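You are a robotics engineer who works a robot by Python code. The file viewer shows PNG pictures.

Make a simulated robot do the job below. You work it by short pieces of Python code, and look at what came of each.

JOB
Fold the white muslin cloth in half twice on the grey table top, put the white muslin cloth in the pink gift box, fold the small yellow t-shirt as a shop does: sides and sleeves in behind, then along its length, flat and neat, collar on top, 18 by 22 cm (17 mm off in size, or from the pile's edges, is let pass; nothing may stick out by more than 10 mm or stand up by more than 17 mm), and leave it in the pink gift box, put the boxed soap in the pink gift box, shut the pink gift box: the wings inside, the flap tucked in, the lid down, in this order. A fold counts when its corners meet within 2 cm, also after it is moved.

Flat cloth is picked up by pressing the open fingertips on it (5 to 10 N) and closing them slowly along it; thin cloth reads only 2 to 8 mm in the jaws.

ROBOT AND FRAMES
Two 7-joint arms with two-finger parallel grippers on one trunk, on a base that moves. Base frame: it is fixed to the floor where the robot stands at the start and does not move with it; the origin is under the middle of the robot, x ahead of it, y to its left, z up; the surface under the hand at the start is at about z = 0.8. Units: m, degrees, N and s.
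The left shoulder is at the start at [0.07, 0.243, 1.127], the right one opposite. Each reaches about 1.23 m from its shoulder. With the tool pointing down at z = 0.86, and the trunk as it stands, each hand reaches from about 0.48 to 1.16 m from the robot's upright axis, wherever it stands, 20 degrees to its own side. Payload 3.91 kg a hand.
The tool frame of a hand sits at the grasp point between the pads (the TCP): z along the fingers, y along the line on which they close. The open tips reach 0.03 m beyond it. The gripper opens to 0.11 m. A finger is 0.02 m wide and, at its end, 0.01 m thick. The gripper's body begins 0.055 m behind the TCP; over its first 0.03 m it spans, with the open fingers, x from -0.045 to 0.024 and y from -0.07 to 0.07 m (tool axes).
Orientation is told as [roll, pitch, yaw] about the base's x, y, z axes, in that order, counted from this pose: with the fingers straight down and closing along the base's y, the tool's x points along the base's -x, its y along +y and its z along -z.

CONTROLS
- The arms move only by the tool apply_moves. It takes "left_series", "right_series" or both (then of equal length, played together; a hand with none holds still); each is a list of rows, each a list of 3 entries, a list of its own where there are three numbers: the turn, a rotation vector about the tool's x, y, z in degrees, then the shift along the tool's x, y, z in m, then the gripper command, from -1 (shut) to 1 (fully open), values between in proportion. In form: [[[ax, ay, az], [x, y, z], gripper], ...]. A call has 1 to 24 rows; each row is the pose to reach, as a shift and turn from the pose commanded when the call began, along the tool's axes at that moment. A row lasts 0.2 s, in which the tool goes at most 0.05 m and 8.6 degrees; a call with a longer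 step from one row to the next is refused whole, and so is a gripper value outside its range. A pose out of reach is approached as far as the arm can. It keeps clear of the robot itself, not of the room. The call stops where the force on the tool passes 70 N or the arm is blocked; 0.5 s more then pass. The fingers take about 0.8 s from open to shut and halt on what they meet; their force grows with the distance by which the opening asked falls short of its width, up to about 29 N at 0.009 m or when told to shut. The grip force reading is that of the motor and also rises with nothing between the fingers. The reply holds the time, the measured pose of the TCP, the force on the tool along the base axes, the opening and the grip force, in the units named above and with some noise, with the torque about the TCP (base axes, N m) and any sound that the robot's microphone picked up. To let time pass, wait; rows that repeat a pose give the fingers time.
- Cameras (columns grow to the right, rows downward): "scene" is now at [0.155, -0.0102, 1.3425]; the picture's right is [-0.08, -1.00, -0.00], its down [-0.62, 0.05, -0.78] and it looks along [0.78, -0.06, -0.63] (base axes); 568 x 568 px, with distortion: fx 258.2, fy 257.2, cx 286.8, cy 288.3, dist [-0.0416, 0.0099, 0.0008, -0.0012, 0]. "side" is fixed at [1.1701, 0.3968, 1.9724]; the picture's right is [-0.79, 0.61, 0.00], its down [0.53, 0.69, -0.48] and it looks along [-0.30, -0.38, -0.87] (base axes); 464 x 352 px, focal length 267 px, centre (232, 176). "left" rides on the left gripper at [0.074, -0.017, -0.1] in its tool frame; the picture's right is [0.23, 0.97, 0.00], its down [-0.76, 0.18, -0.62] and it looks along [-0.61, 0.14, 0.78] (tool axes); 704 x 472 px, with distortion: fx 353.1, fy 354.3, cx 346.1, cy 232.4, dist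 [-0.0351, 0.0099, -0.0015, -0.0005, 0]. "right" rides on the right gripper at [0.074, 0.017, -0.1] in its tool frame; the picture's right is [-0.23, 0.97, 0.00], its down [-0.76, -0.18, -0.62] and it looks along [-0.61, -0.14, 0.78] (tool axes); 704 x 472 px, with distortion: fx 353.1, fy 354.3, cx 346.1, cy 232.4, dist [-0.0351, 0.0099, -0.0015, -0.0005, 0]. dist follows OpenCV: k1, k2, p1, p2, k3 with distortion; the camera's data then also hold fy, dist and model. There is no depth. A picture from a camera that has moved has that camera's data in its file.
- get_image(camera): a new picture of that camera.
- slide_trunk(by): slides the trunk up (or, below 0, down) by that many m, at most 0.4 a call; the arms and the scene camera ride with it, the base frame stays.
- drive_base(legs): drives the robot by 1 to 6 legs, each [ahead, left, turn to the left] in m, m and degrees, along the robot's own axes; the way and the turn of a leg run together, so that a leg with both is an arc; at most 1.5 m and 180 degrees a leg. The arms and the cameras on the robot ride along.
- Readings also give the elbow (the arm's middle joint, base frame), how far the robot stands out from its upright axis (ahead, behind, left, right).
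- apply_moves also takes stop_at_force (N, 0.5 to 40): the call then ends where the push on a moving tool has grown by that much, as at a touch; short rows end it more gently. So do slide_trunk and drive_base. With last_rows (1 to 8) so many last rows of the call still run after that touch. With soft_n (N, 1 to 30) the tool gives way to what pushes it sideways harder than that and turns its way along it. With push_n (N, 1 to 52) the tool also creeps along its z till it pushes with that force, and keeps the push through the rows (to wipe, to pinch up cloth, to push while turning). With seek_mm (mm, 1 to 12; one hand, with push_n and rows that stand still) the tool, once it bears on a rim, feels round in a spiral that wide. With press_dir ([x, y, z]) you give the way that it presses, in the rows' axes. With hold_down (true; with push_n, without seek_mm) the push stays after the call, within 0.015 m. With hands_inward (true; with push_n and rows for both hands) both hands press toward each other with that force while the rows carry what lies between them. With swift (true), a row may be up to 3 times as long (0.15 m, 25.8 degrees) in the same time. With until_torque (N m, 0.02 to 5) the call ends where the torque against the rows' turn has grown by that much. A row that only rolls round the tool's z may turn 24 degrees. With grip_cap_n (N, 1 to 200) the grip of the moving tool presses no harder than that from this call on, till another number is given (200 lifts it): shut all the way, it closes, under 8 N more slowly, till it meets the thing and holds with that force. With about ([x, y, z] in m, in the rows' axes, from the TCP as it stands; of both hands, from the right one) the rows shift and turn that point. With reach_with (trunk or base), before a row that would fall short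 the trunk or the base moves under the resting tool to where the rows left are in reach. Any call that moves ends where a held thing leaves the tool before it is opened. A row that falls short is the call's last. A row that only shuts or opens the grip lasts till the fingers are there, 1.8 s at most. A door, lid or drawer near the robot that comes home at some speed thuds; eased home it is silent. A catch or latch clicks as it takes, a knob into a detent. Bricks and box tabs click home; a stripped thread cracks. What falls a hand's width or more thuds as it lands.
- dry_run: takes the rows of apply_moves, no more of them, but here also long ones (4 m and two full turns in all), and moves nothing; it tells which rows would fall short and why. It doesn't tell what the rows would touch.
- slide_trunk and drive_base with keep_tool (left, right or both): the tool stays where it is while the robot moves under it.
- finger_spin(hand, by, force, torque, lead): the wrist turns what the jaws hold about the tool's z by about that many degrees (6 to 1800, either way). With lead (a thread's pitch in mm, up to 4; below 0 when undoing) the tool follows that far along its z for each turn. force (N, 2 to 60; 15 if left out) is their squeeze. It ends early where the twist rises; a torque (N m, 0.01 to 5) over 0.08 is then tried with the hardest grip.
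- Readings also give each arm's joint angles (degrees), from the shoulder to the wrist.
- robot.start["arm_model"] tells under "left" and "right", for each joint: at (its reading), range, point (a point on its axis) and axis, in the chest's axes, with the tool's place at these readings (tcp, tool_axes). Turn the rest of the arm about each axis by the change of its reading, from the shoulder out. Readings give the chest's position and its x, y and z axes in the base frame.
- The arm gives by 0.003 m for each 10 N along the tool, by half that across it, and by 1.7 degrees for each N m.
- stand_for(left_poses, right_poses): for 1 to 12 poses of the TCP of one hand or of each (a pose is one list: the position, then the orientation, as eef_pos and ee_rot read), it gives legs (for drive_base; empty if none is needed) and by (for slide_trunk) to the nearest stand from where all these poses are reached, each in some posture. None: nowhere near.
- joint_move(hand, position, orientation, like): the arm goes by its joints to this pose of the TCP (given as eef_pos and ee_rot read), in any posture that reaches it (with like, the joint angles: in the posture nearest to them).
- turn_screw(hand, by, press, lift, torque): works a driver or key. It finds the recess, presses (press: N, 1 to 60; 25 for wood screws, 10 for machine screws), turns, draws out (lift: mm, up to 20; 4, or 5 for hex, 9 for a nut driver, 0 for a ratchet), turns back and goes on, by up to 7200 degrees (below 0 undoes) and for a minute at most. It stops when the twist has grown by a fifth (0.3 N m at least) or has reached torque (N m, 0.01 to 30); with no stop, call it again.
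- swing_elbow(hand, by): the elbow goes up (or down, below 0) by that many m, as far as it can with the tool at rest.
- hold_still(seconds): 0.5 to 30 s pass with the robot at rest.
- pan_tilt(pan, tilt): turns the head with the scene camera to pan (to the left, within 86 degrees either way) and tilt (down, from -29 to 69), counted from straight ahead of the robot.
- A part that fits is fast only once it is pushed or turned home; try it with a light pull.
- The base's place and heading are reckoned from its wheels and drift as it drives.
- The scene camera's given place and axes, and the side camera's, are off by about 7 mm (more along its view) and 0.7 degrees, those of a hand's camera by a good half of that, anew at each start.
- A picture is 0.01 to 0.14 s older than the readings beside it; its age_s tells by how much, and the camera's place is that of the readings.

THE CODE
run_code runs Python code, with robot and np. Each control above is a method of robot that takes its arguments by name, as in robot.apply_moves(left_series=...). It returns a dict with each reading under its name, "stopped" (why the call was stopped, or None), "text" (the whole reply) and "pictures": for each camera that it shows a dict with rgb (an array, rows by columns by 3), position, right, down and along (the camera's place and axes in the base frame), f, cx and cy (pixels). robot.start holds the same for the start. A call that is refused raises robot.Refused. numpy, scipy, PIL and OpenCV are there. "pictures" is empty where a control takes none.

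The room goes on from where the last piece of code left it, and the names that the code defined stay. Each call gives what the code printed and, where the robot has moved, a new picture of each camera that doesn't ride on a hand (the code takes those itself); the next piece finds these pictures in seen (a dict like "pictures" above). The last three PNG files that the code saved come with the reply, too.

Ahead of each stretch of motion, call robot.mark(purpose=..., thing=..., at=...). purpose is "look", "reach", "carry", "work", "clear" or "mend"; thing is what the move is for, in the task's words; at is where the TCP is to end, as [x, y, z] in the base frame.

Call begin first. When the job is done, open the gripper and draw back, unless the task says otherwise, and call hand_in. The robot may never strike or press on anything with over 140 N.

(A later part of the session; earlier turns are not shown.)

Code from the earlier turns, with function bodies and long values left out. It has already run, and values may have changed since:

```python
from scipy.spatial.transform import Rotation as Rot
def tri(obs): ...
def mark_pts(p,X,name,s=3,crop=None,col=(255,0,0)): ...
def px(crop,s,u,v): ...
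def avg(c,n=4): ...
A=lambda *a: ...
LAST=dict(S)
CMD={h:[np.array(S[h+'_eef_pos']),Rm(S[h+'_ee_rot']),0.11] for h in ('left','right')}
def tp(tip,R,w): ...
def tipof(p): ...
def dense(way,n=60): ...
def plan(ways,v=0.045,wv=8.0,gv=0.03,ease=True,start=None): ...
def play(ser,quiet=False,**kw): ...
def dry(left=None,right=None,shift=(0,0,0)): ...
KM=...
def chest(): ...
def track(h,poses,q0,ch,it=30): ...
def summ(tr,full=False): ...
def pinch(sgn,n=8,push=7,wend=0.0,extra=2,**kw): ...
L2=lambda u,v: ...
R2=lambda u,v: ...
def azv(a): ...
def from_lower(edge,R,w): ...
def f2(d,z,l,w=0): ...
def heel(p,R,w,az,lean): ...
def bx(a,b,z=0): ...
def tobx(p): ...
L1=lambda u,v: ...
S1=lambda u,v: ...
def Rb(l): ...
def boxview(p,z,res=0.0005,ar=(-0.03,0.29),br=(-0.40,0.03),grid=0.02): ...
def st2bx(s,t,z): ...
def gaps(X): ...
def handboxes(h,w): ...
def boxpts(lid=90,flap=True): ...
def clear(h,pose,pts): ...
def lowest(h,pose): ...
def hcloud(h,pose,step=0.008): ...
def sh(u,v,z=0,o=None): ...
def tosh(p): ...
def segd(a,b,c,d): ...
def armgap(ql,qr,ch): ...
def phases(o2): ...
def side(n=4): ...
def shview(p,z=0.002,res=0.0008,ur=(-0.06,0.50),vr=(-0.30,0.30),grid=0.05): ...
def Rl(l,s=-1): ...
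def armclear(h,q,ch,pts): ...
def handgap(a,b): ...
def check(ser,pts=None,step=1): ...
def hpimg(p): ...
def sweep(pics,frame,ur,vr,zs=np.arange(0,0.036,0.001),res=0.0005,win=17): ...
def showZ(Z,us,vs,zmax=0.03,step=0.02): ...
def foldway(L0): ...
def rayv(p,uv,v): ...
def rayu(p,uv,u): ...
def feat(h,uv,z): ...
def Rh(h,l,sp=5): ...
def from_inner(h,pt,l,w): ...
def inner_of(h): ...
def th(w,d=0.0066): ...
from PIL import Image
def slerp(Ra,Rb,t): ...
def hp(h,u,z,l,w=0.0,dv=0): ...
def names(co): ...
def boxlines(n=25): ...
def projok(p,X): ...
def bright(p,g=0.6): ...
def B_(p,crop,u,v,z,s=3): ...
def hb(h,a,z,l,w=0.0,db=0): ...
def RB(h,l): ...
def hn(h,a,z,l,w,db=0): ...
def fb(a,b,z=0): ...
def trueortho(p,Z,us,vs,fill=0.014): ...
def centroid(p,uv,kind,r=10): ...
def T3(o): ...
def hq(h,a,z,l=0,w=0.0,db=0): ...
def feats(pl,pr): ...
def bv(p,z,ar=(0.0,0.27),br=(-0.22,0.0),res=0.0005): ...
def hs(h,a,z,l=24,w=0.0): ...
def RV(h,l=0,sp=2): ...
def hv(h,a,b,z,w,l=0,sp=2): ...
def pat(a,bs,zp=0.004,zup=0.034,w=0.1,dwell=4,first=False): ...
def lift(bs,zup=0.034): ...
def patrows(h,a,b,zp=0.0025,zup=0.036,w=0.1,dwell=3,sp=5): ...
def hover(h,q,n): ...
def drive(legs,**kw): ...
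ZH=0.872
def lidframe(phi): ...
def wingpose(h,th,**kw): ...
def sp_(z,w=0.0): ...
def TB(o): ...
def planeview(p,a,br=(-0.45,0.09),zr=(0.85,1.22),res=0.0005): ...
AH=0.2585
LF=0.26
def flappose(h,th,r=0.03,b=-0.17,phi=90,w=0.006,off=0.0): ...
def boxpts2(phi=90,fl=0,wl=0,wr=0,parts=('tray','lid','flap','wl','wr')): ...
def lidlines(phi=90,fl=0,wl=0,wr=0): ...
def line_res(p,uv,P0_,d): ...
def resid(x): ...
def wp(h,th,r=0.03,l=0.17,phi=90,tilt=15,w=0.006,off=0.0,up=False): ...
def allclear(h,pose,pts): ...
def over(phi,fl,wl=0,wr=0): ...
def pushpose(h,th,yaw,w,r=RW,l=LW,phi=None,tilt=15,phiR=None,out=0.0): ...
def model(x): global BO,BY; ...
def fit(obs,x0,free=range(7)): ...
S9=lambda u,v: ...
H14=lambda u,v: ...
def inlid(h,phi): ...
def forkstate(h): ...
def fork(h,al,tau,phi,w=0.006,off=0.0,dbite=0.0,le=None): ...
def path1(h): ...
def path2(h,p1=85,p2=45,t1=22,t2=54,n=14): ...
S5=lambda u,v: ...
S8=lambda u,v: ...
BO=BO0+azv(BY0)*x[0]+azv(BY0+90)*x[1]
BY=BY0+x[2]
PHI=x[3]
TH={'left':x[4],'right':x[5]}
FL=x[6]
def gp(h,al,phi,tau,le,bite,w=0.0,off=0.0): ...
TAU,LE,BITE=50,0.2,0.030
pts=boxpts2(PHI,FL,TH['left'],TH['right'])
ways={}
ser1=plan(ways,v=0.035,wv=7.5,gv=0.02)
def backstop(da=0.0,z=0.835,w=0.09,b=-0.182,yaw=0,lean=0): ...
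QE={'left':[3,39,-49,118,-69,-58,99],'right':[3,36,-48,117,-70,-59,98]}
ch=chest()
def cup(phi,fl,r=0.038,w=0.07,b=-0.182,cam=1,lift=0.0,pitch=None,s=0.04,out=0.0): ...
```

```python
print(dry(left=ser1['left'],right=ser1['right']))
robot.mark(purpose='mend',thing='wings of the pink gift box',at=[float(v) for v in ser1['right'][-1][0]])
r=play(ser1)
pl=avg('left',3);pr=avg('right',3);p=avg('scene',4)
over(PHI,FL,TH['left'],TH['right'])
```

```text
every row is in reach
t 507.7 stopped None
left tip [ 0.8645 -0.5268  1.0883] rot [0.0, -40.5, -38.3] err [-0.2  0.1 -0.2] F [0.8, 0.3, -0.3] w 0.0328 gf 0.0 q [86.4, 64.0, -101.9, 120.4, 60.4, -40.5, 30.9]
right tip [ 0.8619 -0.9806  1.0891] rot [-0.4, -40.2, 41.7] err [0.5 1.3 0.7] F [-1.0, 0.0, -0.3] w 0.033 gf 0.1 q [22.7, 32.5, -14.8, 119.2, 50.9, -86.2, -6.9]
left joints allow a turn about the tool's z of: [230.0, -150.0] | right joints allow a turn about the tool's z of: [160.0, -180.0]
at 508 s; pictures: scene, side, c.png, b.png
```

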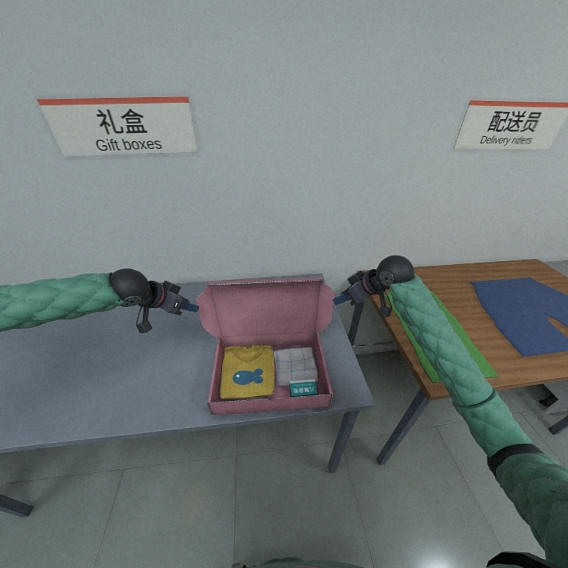

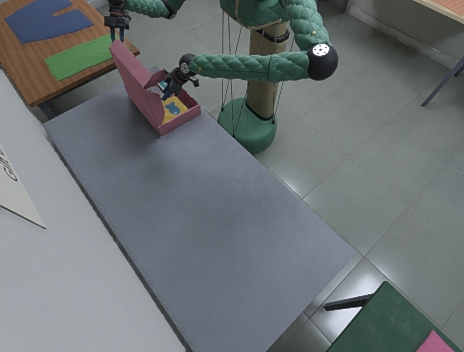

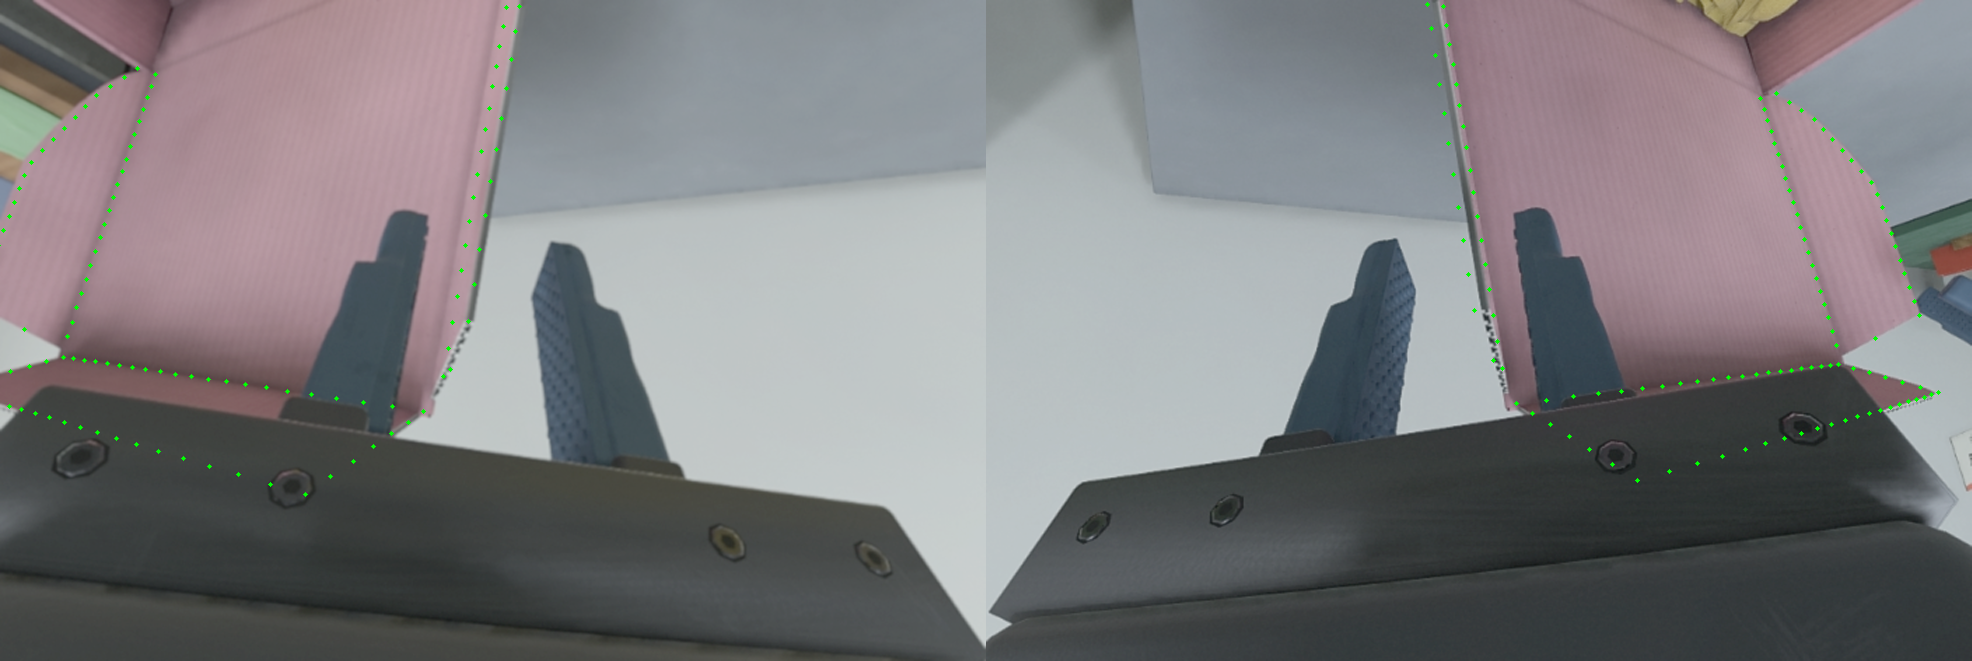

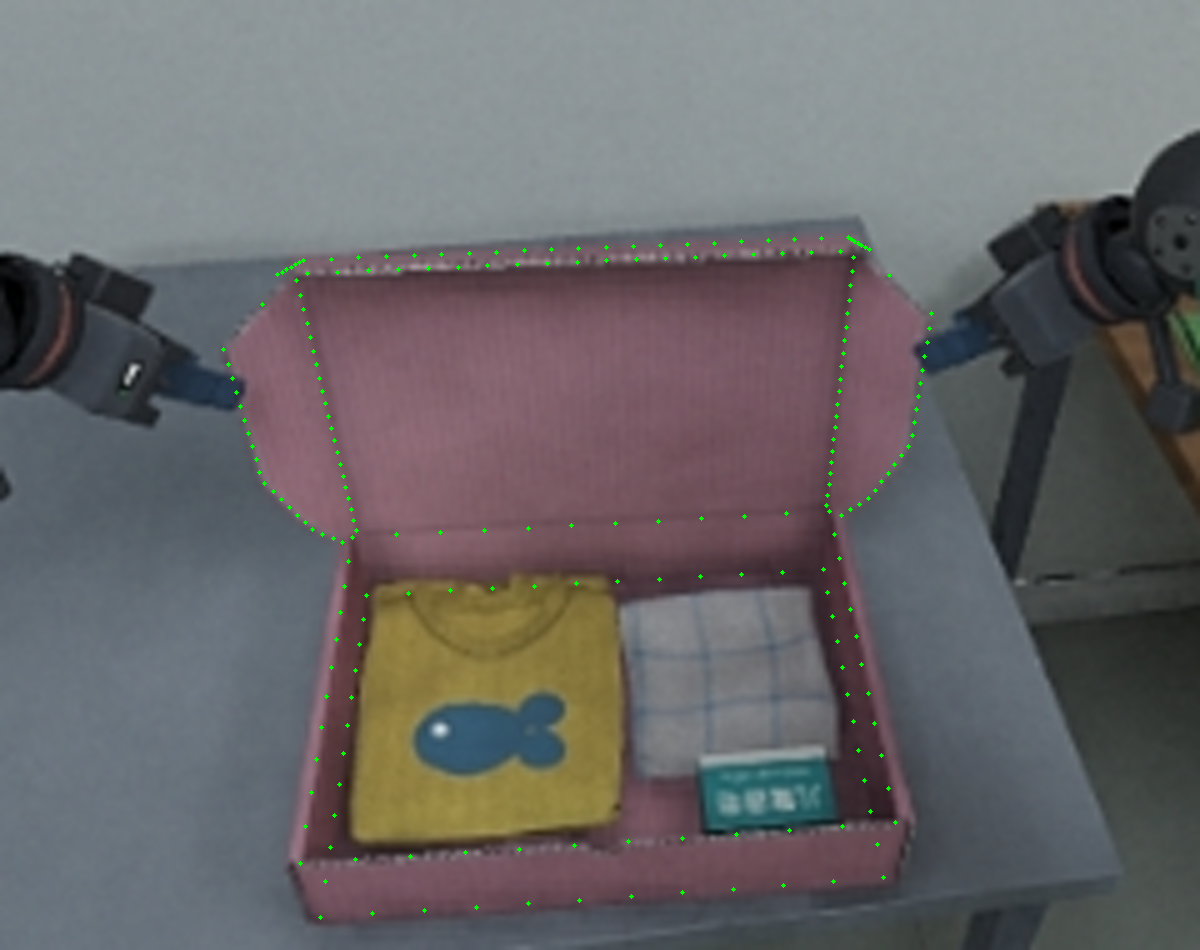

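```python
Image.fromarray(bright(pl)['rgb'] if isinstance(bright(pl),dict) else bright(pl)).crop((0,0,480,360)).resize((1920,1440),Image.LANCZOS).save('a.png')
Image.fromarray(bright(pr)['rgb'] if isinstance(bright(pr),dict) else bright(pr)).crop((224,0,704,360)).resize((1920,1440),Image.LANCZOS).save('b.png')
```

```text
at 508 s; pictures: a.png, b.png
```

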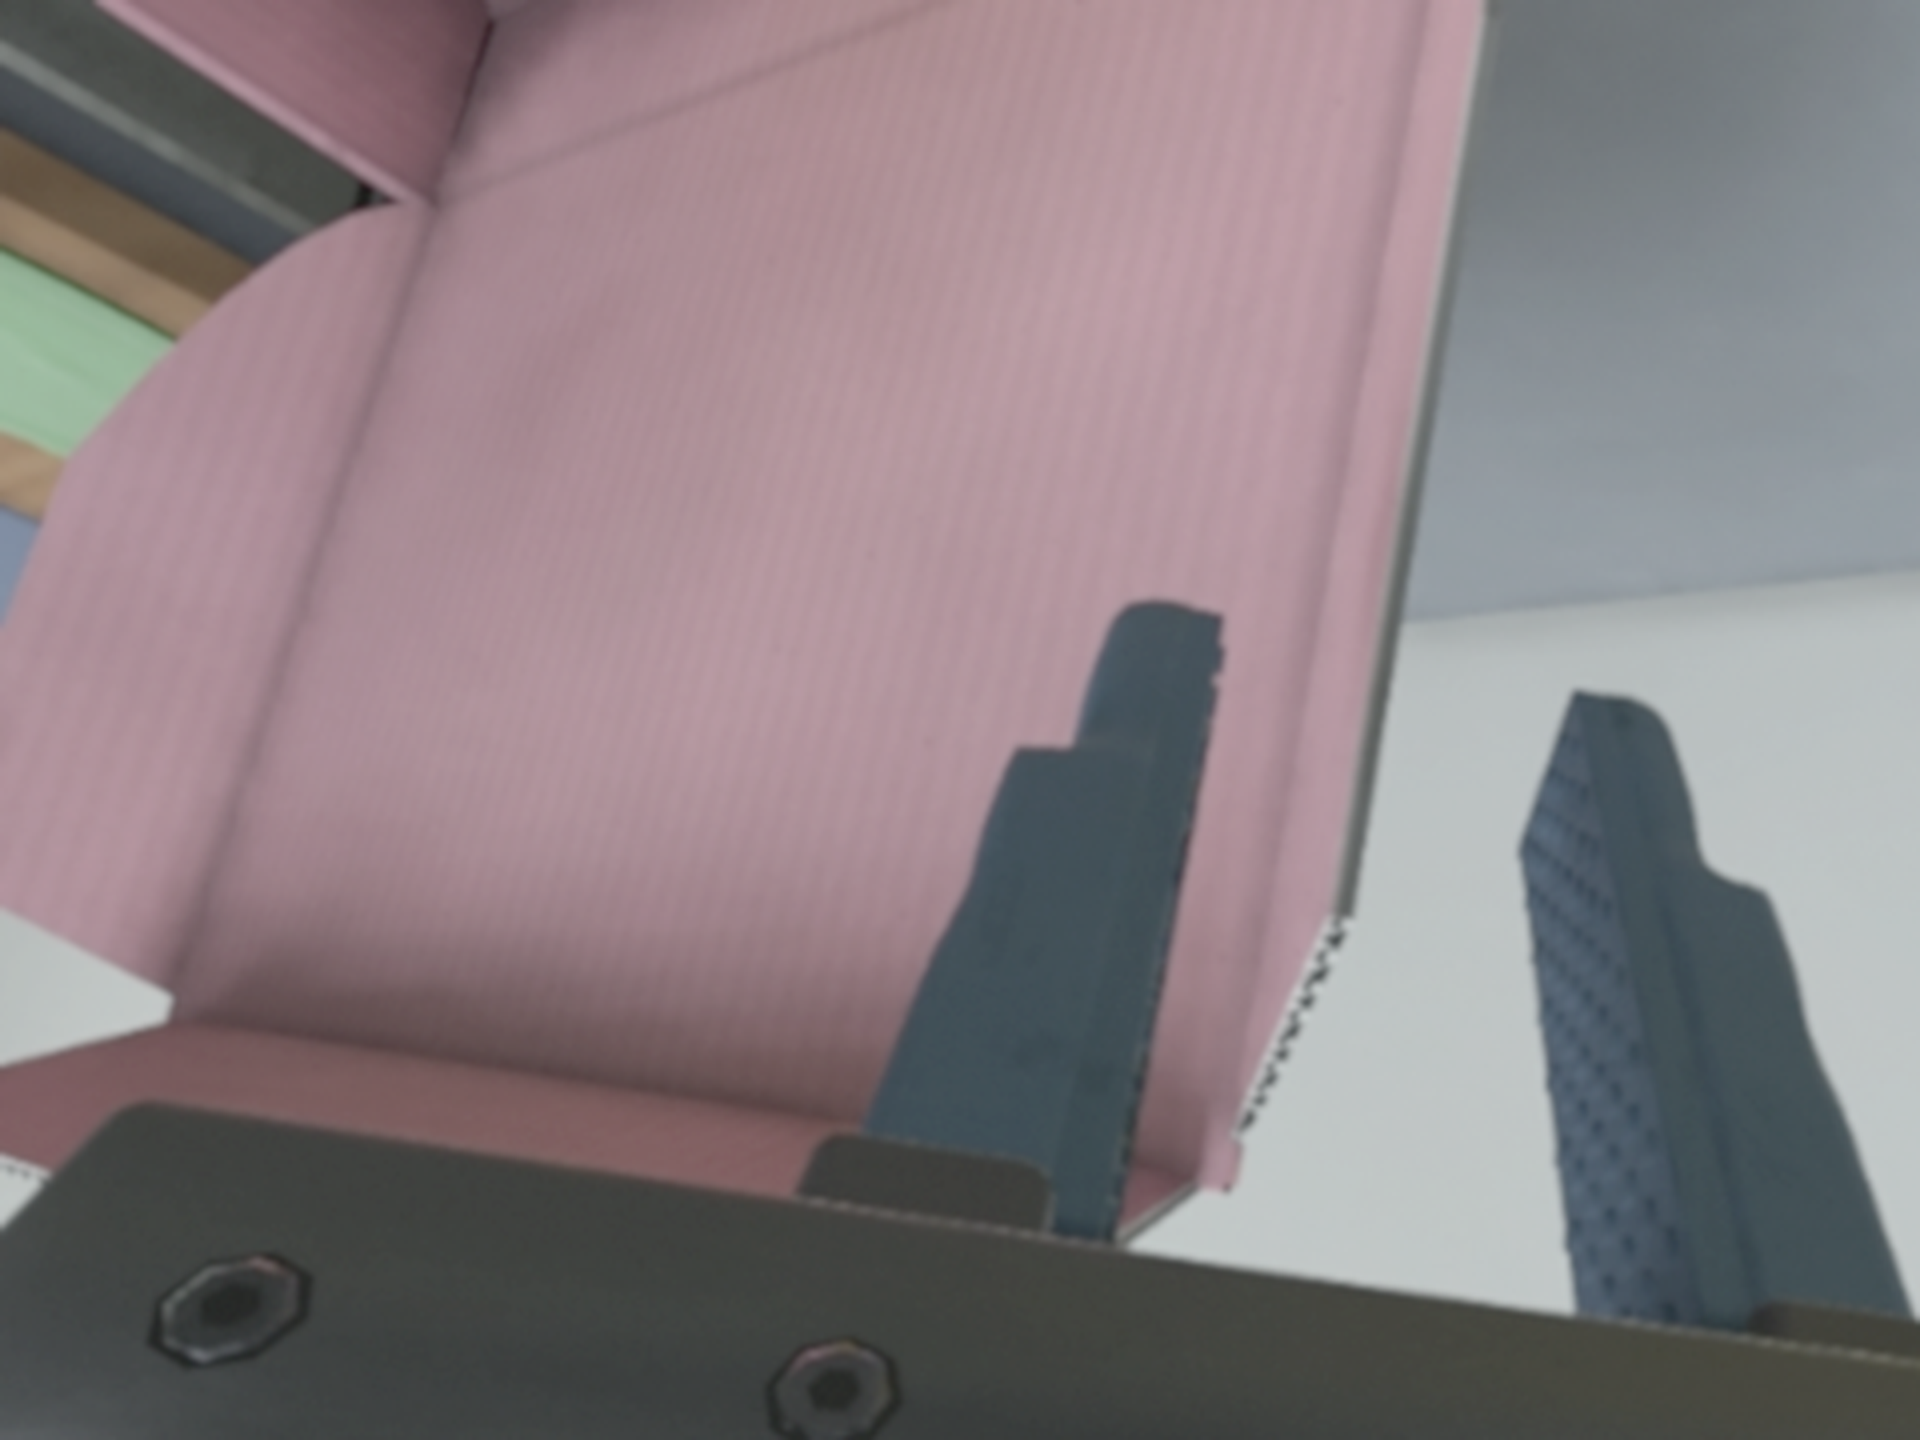

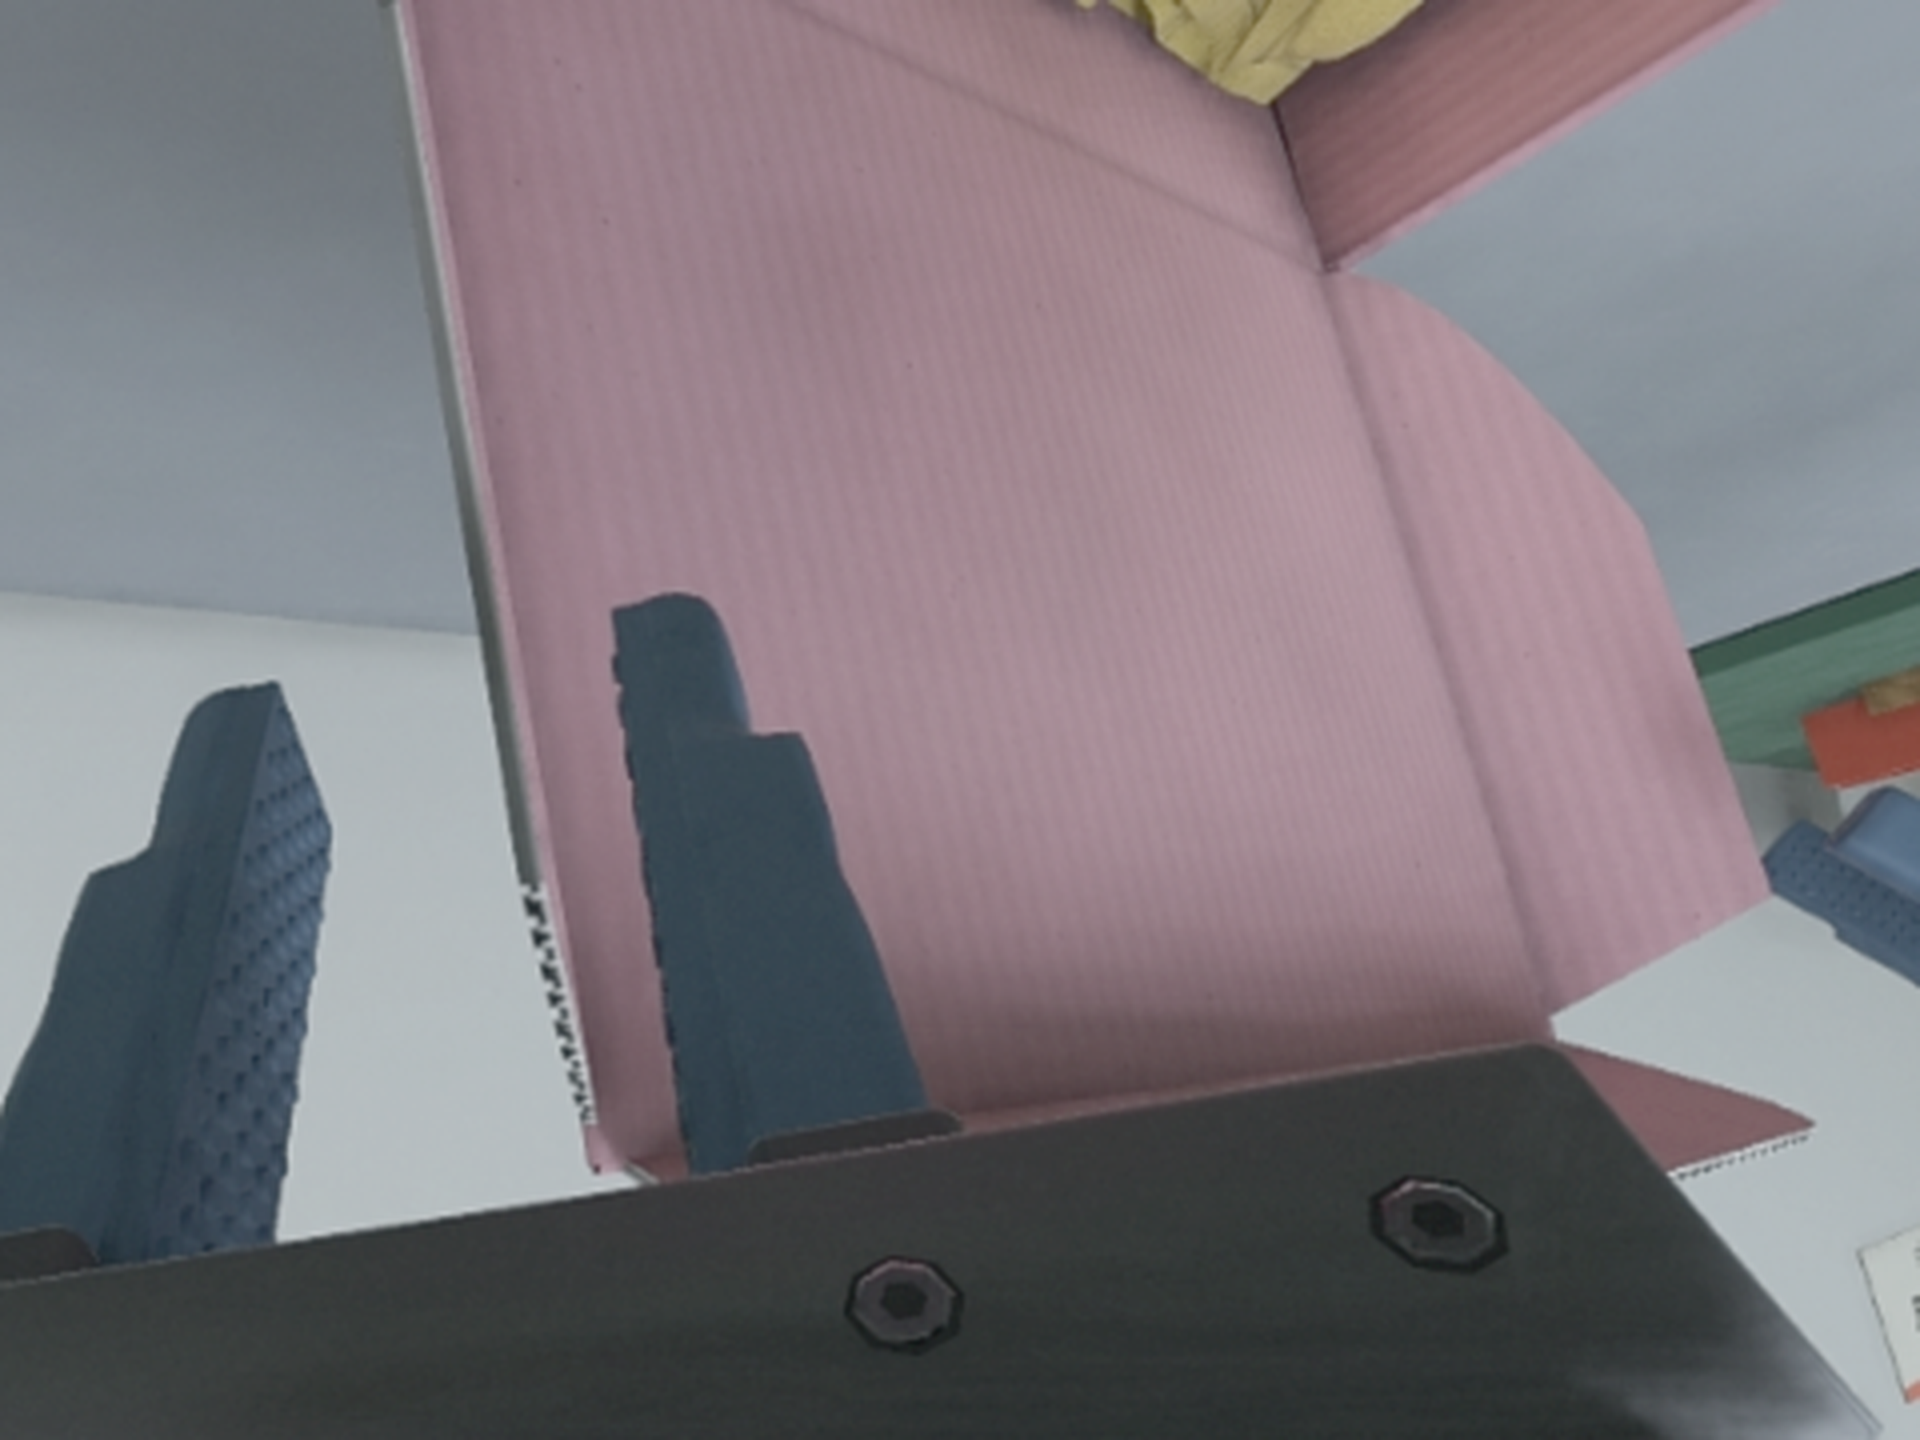

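```python
L4=lambda u,v:px((0,0),4,u,v);R4=lambda u,v:px((224,0),4,u,v)
for nm,a_,b_ in [('Lwing corner',(1342,915),(1772,897)),('Lcrease top',(1238,1135),(1551,1017)),('Llid corner',(1228,1190),(1556,1040)),('Rwing corner',(-8,903),(532,880)),('Rcrease top',(173,998),(587,1125)),('Rlid corner',(168,1022),(595,1170))]:
    try:
        X=tri([(pl,L4(*a_)),(pr,R4(*b_))])
    except Exception as e:
        X=tri(pl,L4(*a_),pr,R4(*b_))
    print(nm,X if not isinstance(X,tuple) else (tobx(X[0]).round(4),X[1:]))
BO0,BY0=BO.copy(),BY
obs=[(pl,L4(1487,30),'ledge',1),(pl,L4(1405,550),'ledge',1),(pl,L4(1343,900),'ledge',1),
(pl,L4(1418,50),'lcrease',1),(pl,L4(1328,600),'lcrease',1),(pl,L4(1255,1000),'lcrease',1),
(pl,L4(400,290),'rcrease',.4),(pl,L4(275,700),'rcrease',.4),(pl,L4(180,970),'rcrease',.4),(pl,L4(20,580),'redge',.4),
(pl,L4(520,165),'hinge',.4),(pl,L4(900,20),'hinge',.4),(pl,L4(150,35),'rwall',.4),(pl,L4(380,175),'rwall',.4),(pl,L4(250,1033),'fcrease',.4),(pl,L4(800,1122),'fcrease',.4),
(pr,R4(440,350),'redge',1),(pr,R4(490,630),'redge',1),(pr,R4(531,870),'redge',1),
(pr,R4(425,50),'rcrease',1),(pr,R4(518,630),'rcrease',1),
(pr,R4(1350,340),'lcrease',.4),(pr,R4(1450,700),'lcrease',.4),(pr,R4(1535,980),'lcrease',.4),(pr,R4(1660,565),'ledge',.4),(pr,R4(1755,850),'ledge',.4),
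(pr,R4(830,22),'hinge',.4),(pr,R4(1280,245),'hinge',.4),(pr,R4(1400,222),'lwall',.4),(pr,R4(1700,28),'lwall',.4),(pr,R4(1050,1107),'fcrease',.4),(pr,R4(1500,1046),'fcrease',.4),(pr,R4(1800,1133),'fedge',.4),(pl,L4(20,1167),'fedge',.4)]
x=fit(obs,[0,0,0,PHI,TH['left'],TH['right'],FL])
```

```text
Lwing corner (array([0.2063, 0.0361, 1.1031]), ([0.0004, 0.0004],))
Lcrease top (array([ 0.2543, -0.0046,  1.1258]), ([0.0001, 0.0001],))
Llid corner (array([ 0.2546, -0.0049,  1.1333]), ([0.0006, 0.0006],))
Rwing corner (array([ 0.2199, -0.3907,  1.1052]), ([0.005, 0.005],))
Rcrease top (array([ 0.2556, -0.3603,  1.127 ]), ([0.0004, 0.0004],))
Rlid corner (array([ 0.256 , -0.3599,  1.1337]), ([0.0004, 0.0004],))
[-2.40000e-03 -1.80000e-03  7.30000e-02  8.98209e+01  5.00130e+01
  5.11926e+01  5.91820e+01]
[('ledge', np.float64(0.1)), ('ledge', np.float64(0.3)), ('ledge', np.float64(-0.3)), ('lcrease', np.float64(-0.4)), ('lcrease', np.float64(0.5)), ('lcrease', np.float64(-0.1)), ('rcrease', np.float64(-1.2)), ('rcrease', np.float64(1.6)), ('rcrease', np.float64(0.0)), ('redge', np.float64(-0.4)), ('hinge', np.float64(0.1)), ('hinge', np.float64(-1.6)), ('rwall', np.float64(-4.5)), ('rwall', np.float64(-1.7)), ('fcrease', np.float64(-0.8)), ('fcrease', np.float64(-1.5)), ('redge', np.float64(-0.7)), ('redge', np.float64(0.1)), ('redge', np.float64(0.5)), ('rcrease', np.float64(0.3)), ('rcrease', np.float64(0.3)), ('lcrease', np.float64(1.5)), ('lcrease', np.float64(-1.3)), ('lcrease', np.float64(-0.9)), ('ledge', np.float64(1.0)), ('ledge', np.float64(0.6)), ('hinge', np.float64(-1.6)), ('hinge', np.float64(-0.1)), ('lwall', np.float64(0.8)), ('lwall', np.float64(-0.7)), ('fcrease', np.float64(-1.2)), ('fcrease', np.float64(-0.4)), ('fedge', np.float64(0.5)), ('fedge', np.float64(-0.5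))]
at 508 s; pictures: none, as the robot has not moved
```

```python
BO=BO0+azv(BY0)*x[0]+azv(BY0+90)*x[1];BY=BY0+x[2];PHI=x[3];TH={'left':x[4],'right':x[5]};FL=x[6]
print(BO,BY)
AL=97
ser={}
for h in ('left','right'):
    c0=CMD[h];g=lambda b_,w_,al=None:gp(h,TH[h] if al is None else al,PHI,TAU,LE,b_,w=w_)
    q1=g(-0.010,0.03);q1=(q1[0],slerp(c0[1],q1[1],0.6),q1[2])
    S_=[q1,g(0.006,0.024),g(0.021,0.015),g(BITE,0.006)]
    for f in (0.03,0.09,0.18,0.28,0.38,0.48,0.58,0.68,0.78,0.87,0.95,1.0): S_.append(g(BITE,0.006,TH[h]+(AL-TH[h])*f))
    ser[h]=S_
T=check(ser,boxpts2(PHI,FL,parts=('tray','lid','flap')))
print(dry(left=ser['left'],right=ser['right']))
robot.mark(purpose='work',thing='wings of the pink gift box',at=[float(v) for v in ser['right'][-1][0]])
r=play(ser)
pl=avg('left',2);pr=avg('right',2);p=avg('scene',3)
over(PHI,FL,AL,AL)
```

```text
[ 0.66578627 -0.56919662  0.        ] -0.8814582056634783
left maxerr 0.000 minmargin 24 qend [ 58.  47. -73. 119.  29. -83.  76.] low ('cam', 0.2761) box ('body', 0.0132) arm 0.083
right maxerr 0.000 minmargin 24 qend [ 54.  45. -69. 119.  27. -86.  74.] low ('cam', 0.2761) box ('body', 0.0133) arm 0.083
rows 16 armgap 0.311 handgap 0.184
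every row is in reach
t 511.4 stopped None
left tip [ 0.8798 -0.5799  1.0485] rot [-0.4, -40.2, 6.4] err [-0.4  1.  -0.4] F [-0.4, 2.4, -0.3] w 0.0062 gf 0.7 q [75.9, 49.0, -94.3, 120.6, 33.2, -77.1, 87.8]
right tip [ 0.8747 -0.9246  1.0494] rot [-0.1, -40.3, -7.9] err [-0.2  1.6  0.5] F [-0.2, -2.1, -0.4] w 0.0064 gf 0.9 q [21.5, 16.5, -23.8, 120.3, 2.5, -98.3, 33.7]
left joints allow a turn about the tool's z of: [290.0, -160.0] | right joints allow a turn about the tool's z of: [70.0, -290.0]
at 511 s; pictures: scene, side, c.png, b.png
```

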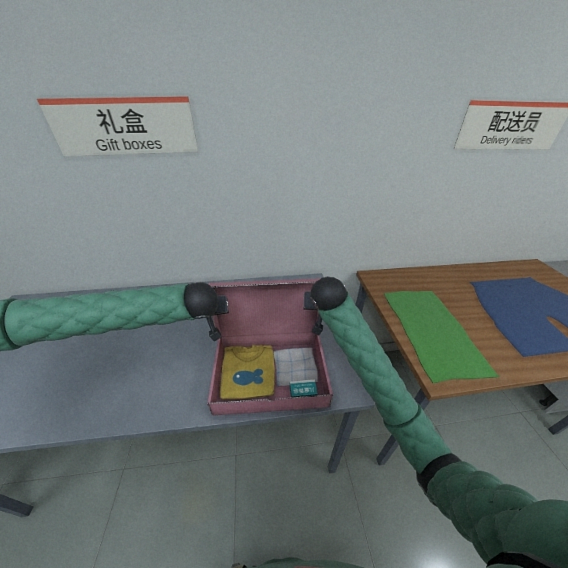

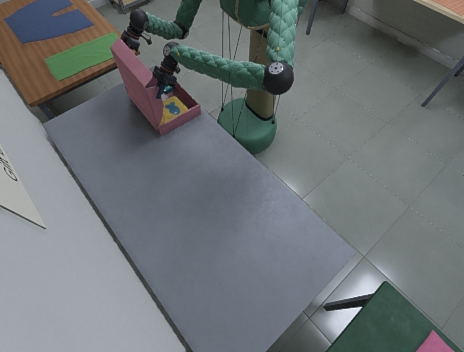

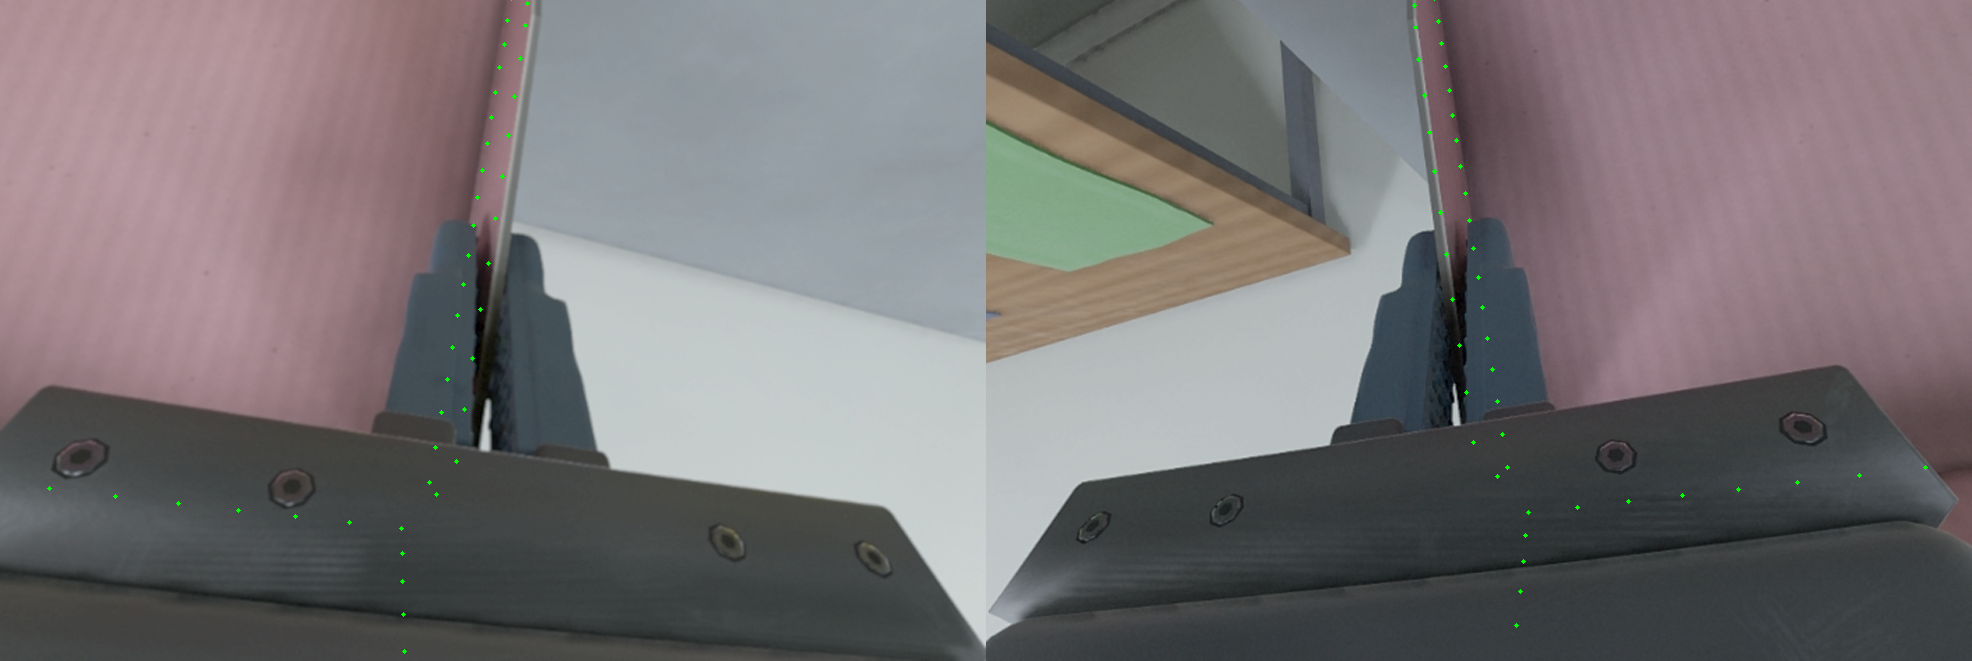

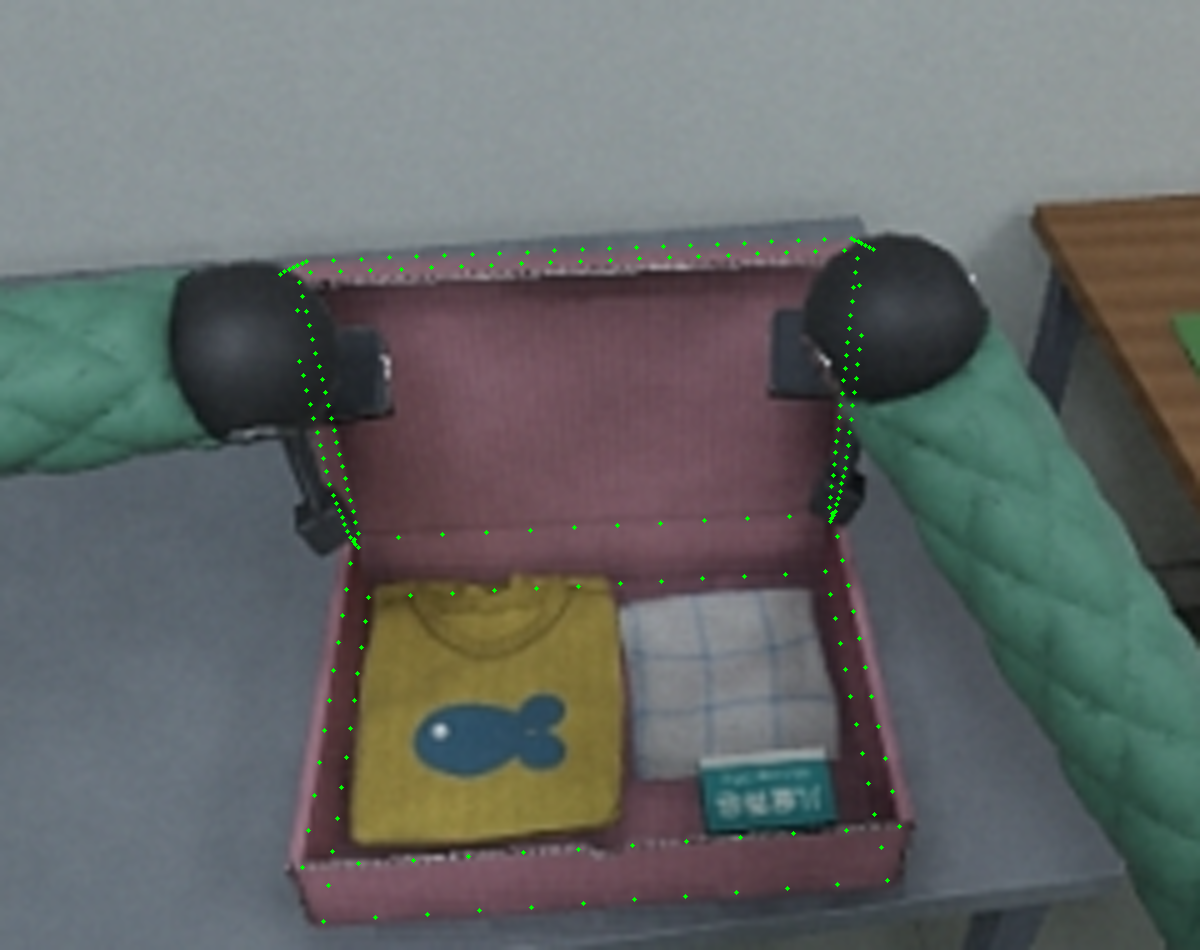

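```python
def lowrows(phs,w=0.0):
    return {h:[gp(h,AL,ph,TAU,LE,BITE,w=w) for ph in phs] for h in ('left','right')}
print(dry(**lowrows(np.linspace(PHI,37,14)[1:])))
robot.mark(purpose='work',thing='lid and wings of the pink gift box',at=[float(v) for v in gp('right',AL,58,TAU,LE,BITE)[0]])
r=play(lowrows([PHI]),grip_cap_n=16)
ok=all(0.0005<LAST[h+'_grip_width']<0.005 and np.linalg.norm(LAST[h+'_contact_force'])<10 for h in ('left','right'))
print(ok)
if ok:
    r=play(lowrows([88.5,86,83,79.5,76,72.5,69,65.5,62,59.5,58]))
pl=avg('left',2);pr=avg('right',2);p=avg('scene',3)
over(58 if ok else PHI,FL,AL,AL)
```

```text
every row is in reach
t 512.0 stopped None
left tip [ 0.8805 -0.5809  1.0487] rot [-0.4, -40.1, 6.3] err [ 0.4  0.1 -0.2] F [-0.2, 1.4, -0.2] w 0.0028 gf 18.0 q [76.0, 48.9, -94.3, 120.4, 33.4, -77.1, 87.6]
right tip [ 0.875  -0.925   1.0495] rot [0.1, -40.2, -8.0] err [0.1 1.1 0.6] F [0.0, -2.5, 0.6] w 0.0026 gf 17.2 q [21.5, 16.5, -23.7, 120.2, 2.6, -98.3, 33.7]
left joints allow a turn about the tool's z of: [290.0, -160.0] | right joints allow a turn about the tool's z of: [70.0, -290.0]
True
t 514.6 stopped None
left tip [ 0.7939 -0.5792  0.9993] rot [-12.4, -71.8, 16.6] err [0.3 0.4 0. ] F [0.2, 2.6, 2.4] w 0.0028 gf 17.9 q [61.9, 50.7, -103.0, 128.2, -19.9, -84.6, 107.5]
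right tip [ 0.7884 -0.9239  0.9996] rot [11.2, -71.8, -17.1] err [0.1 0.8 0.3] F [-0.6, -1.8, 0.4] w 0.0026 gf 17.6 q [-1.0, 21.7, -27.3, 127.9, -28.1, -59.8, 49.4]
left joints allow a turn about the tool's z of: [310.0, -160.0] | right joints allow a turn about the tool's z of: [80.0, -310.0]
at 515 s; pictures: scene, side, c.png, b.png
```

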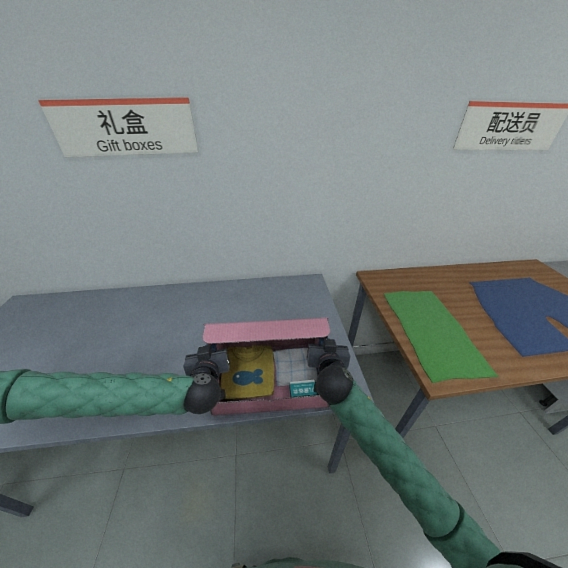

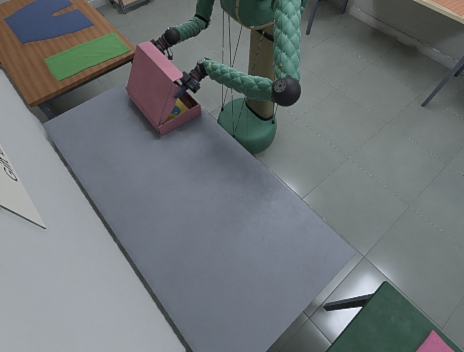

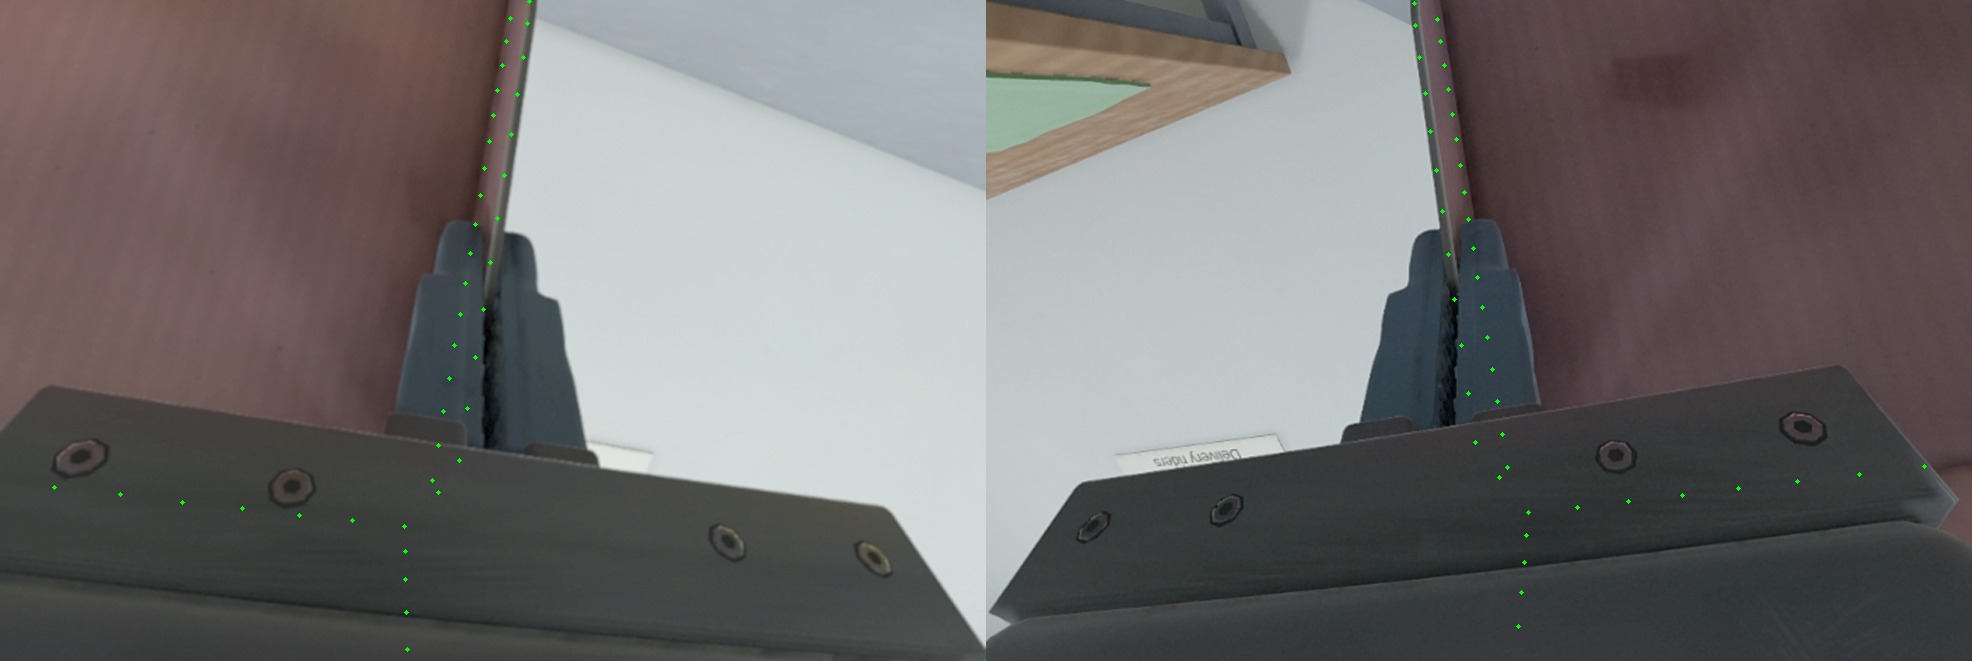

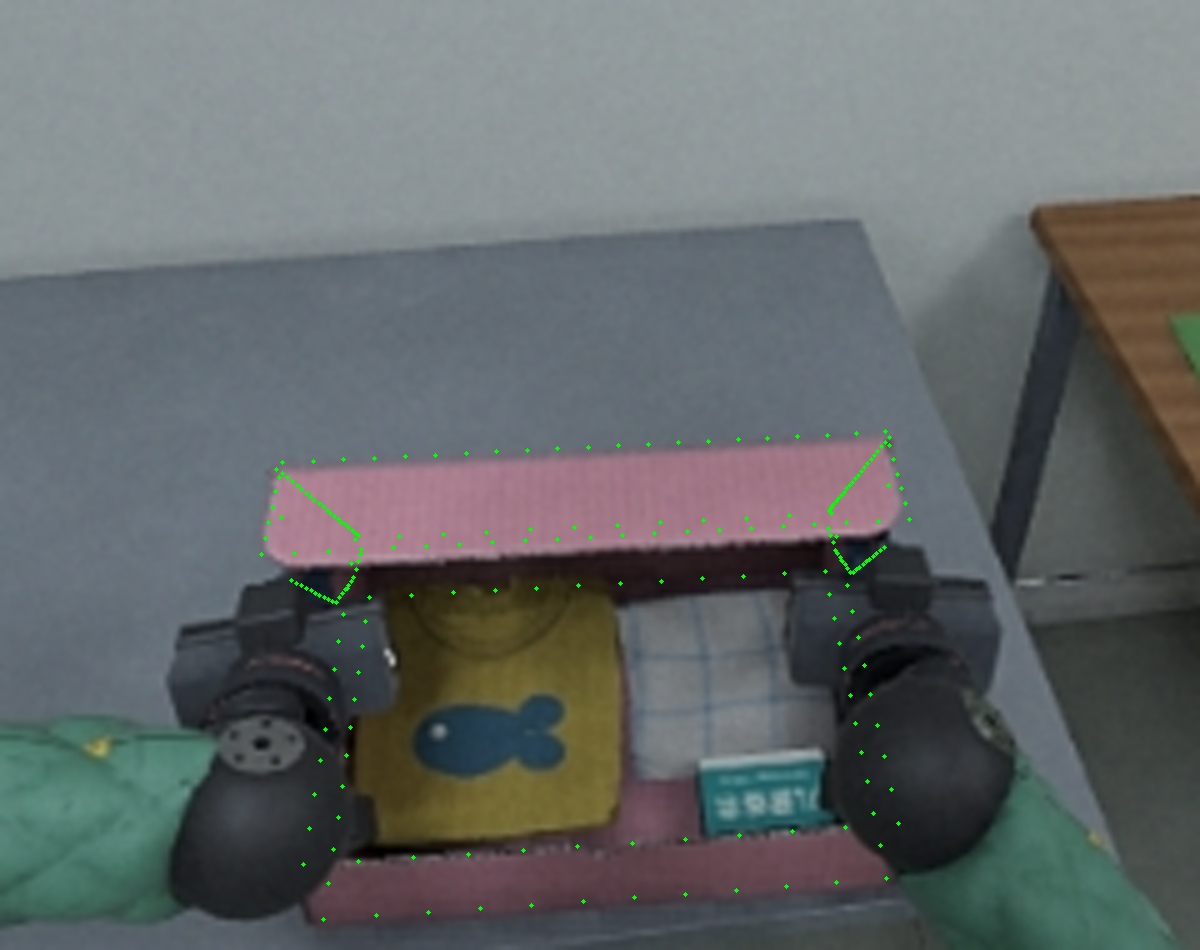

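```python
BOa,BYa=BO.copy(),BY
cen=bx(0.13,-0.182,0)
def setbox(f):
    global BO,BY
    Rz=Rot.from_euler('z',2.4*f,degrees=True).as_matrix()
    BO=cen+Rz@(BOa-cen)+A(0.031,-0.013,0)*f;BY=BYa+2.4*f
ser={'left':[],'right':[]}
for ph,f in zip([56.5,54,51.5,49,46.5,44,41.5,39.5,38,37],[0,.05,.15,.3,.47,.64,.8,.92,.98,1]):
    setbox(f)
    for h in ser: ser[h].append(gp(h,AL,ph,TAU,LE,BITE,w=0.0))
T=check(ser)
d=dry(**ser);print(d)
if 'every row' in d:
    robot.mark(purpose='work',thing='lid and wings of the pink gift box',at=[float(v) for v in ser['right'][-1][0]])
    r=play(ser)
    pl=avg('left',2);pr=avg('right',2);p=avg('scene',4)
    over(37,FL,AL,AL)
    ps=side(4);mark_pts(ps,list(lidlines(37,FL,AL,AL)),'a.png',s=8,crop=(95,30,235,150),col=(0,255,0))
else: setbox(0)
print(BO,BY)
```

```text
left maxerr 0.000 minmargin 17 qend [  4.  33. -45. 116. -65. -58.  93.] low ('cam', 0.039) 
right maxerr 0.000 minmargin 17 qend [ -7.  22. -26. 116. -66. -35.  84.] low ('cam', 0.039) 
rows 10 armgap 0.311 handgap 0.184
every row is in reach
t 517.1 stopped None
left tip [ 0.7806 -0.5937  0.9438] rot [-117.9, -83.7, 123.7] err [ 0.2 -0.1 -0.1] F [-0.2, 3.1, 2.4] w 0.0028 gf 17.1 q [54.0, 44.0, -107.7, 117.3, -47.7, -94.5, 117.2]
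right tip [ 0.7895 -0.9381  0.9436] rot [118.7, -83.9, -121.2] err [-0.   0.6 -0.3] F [-1.8, -2.4, -2.0] w 0.0026 gf 17.2 q [-11.1, 14.6, -19.4, 116.9, -64.8, -27.1, 76.9]
left joints allow a turn about the tool's z of: [310.0, -60.0] | right joints allow a turn about the tool's z of: [80.0, -280.0]
[ 0.68919362 -0.58768394  0.        ] 1.5185417943365216
at 517 s; pictures: scene, side, c.png, b.png, a.png
```

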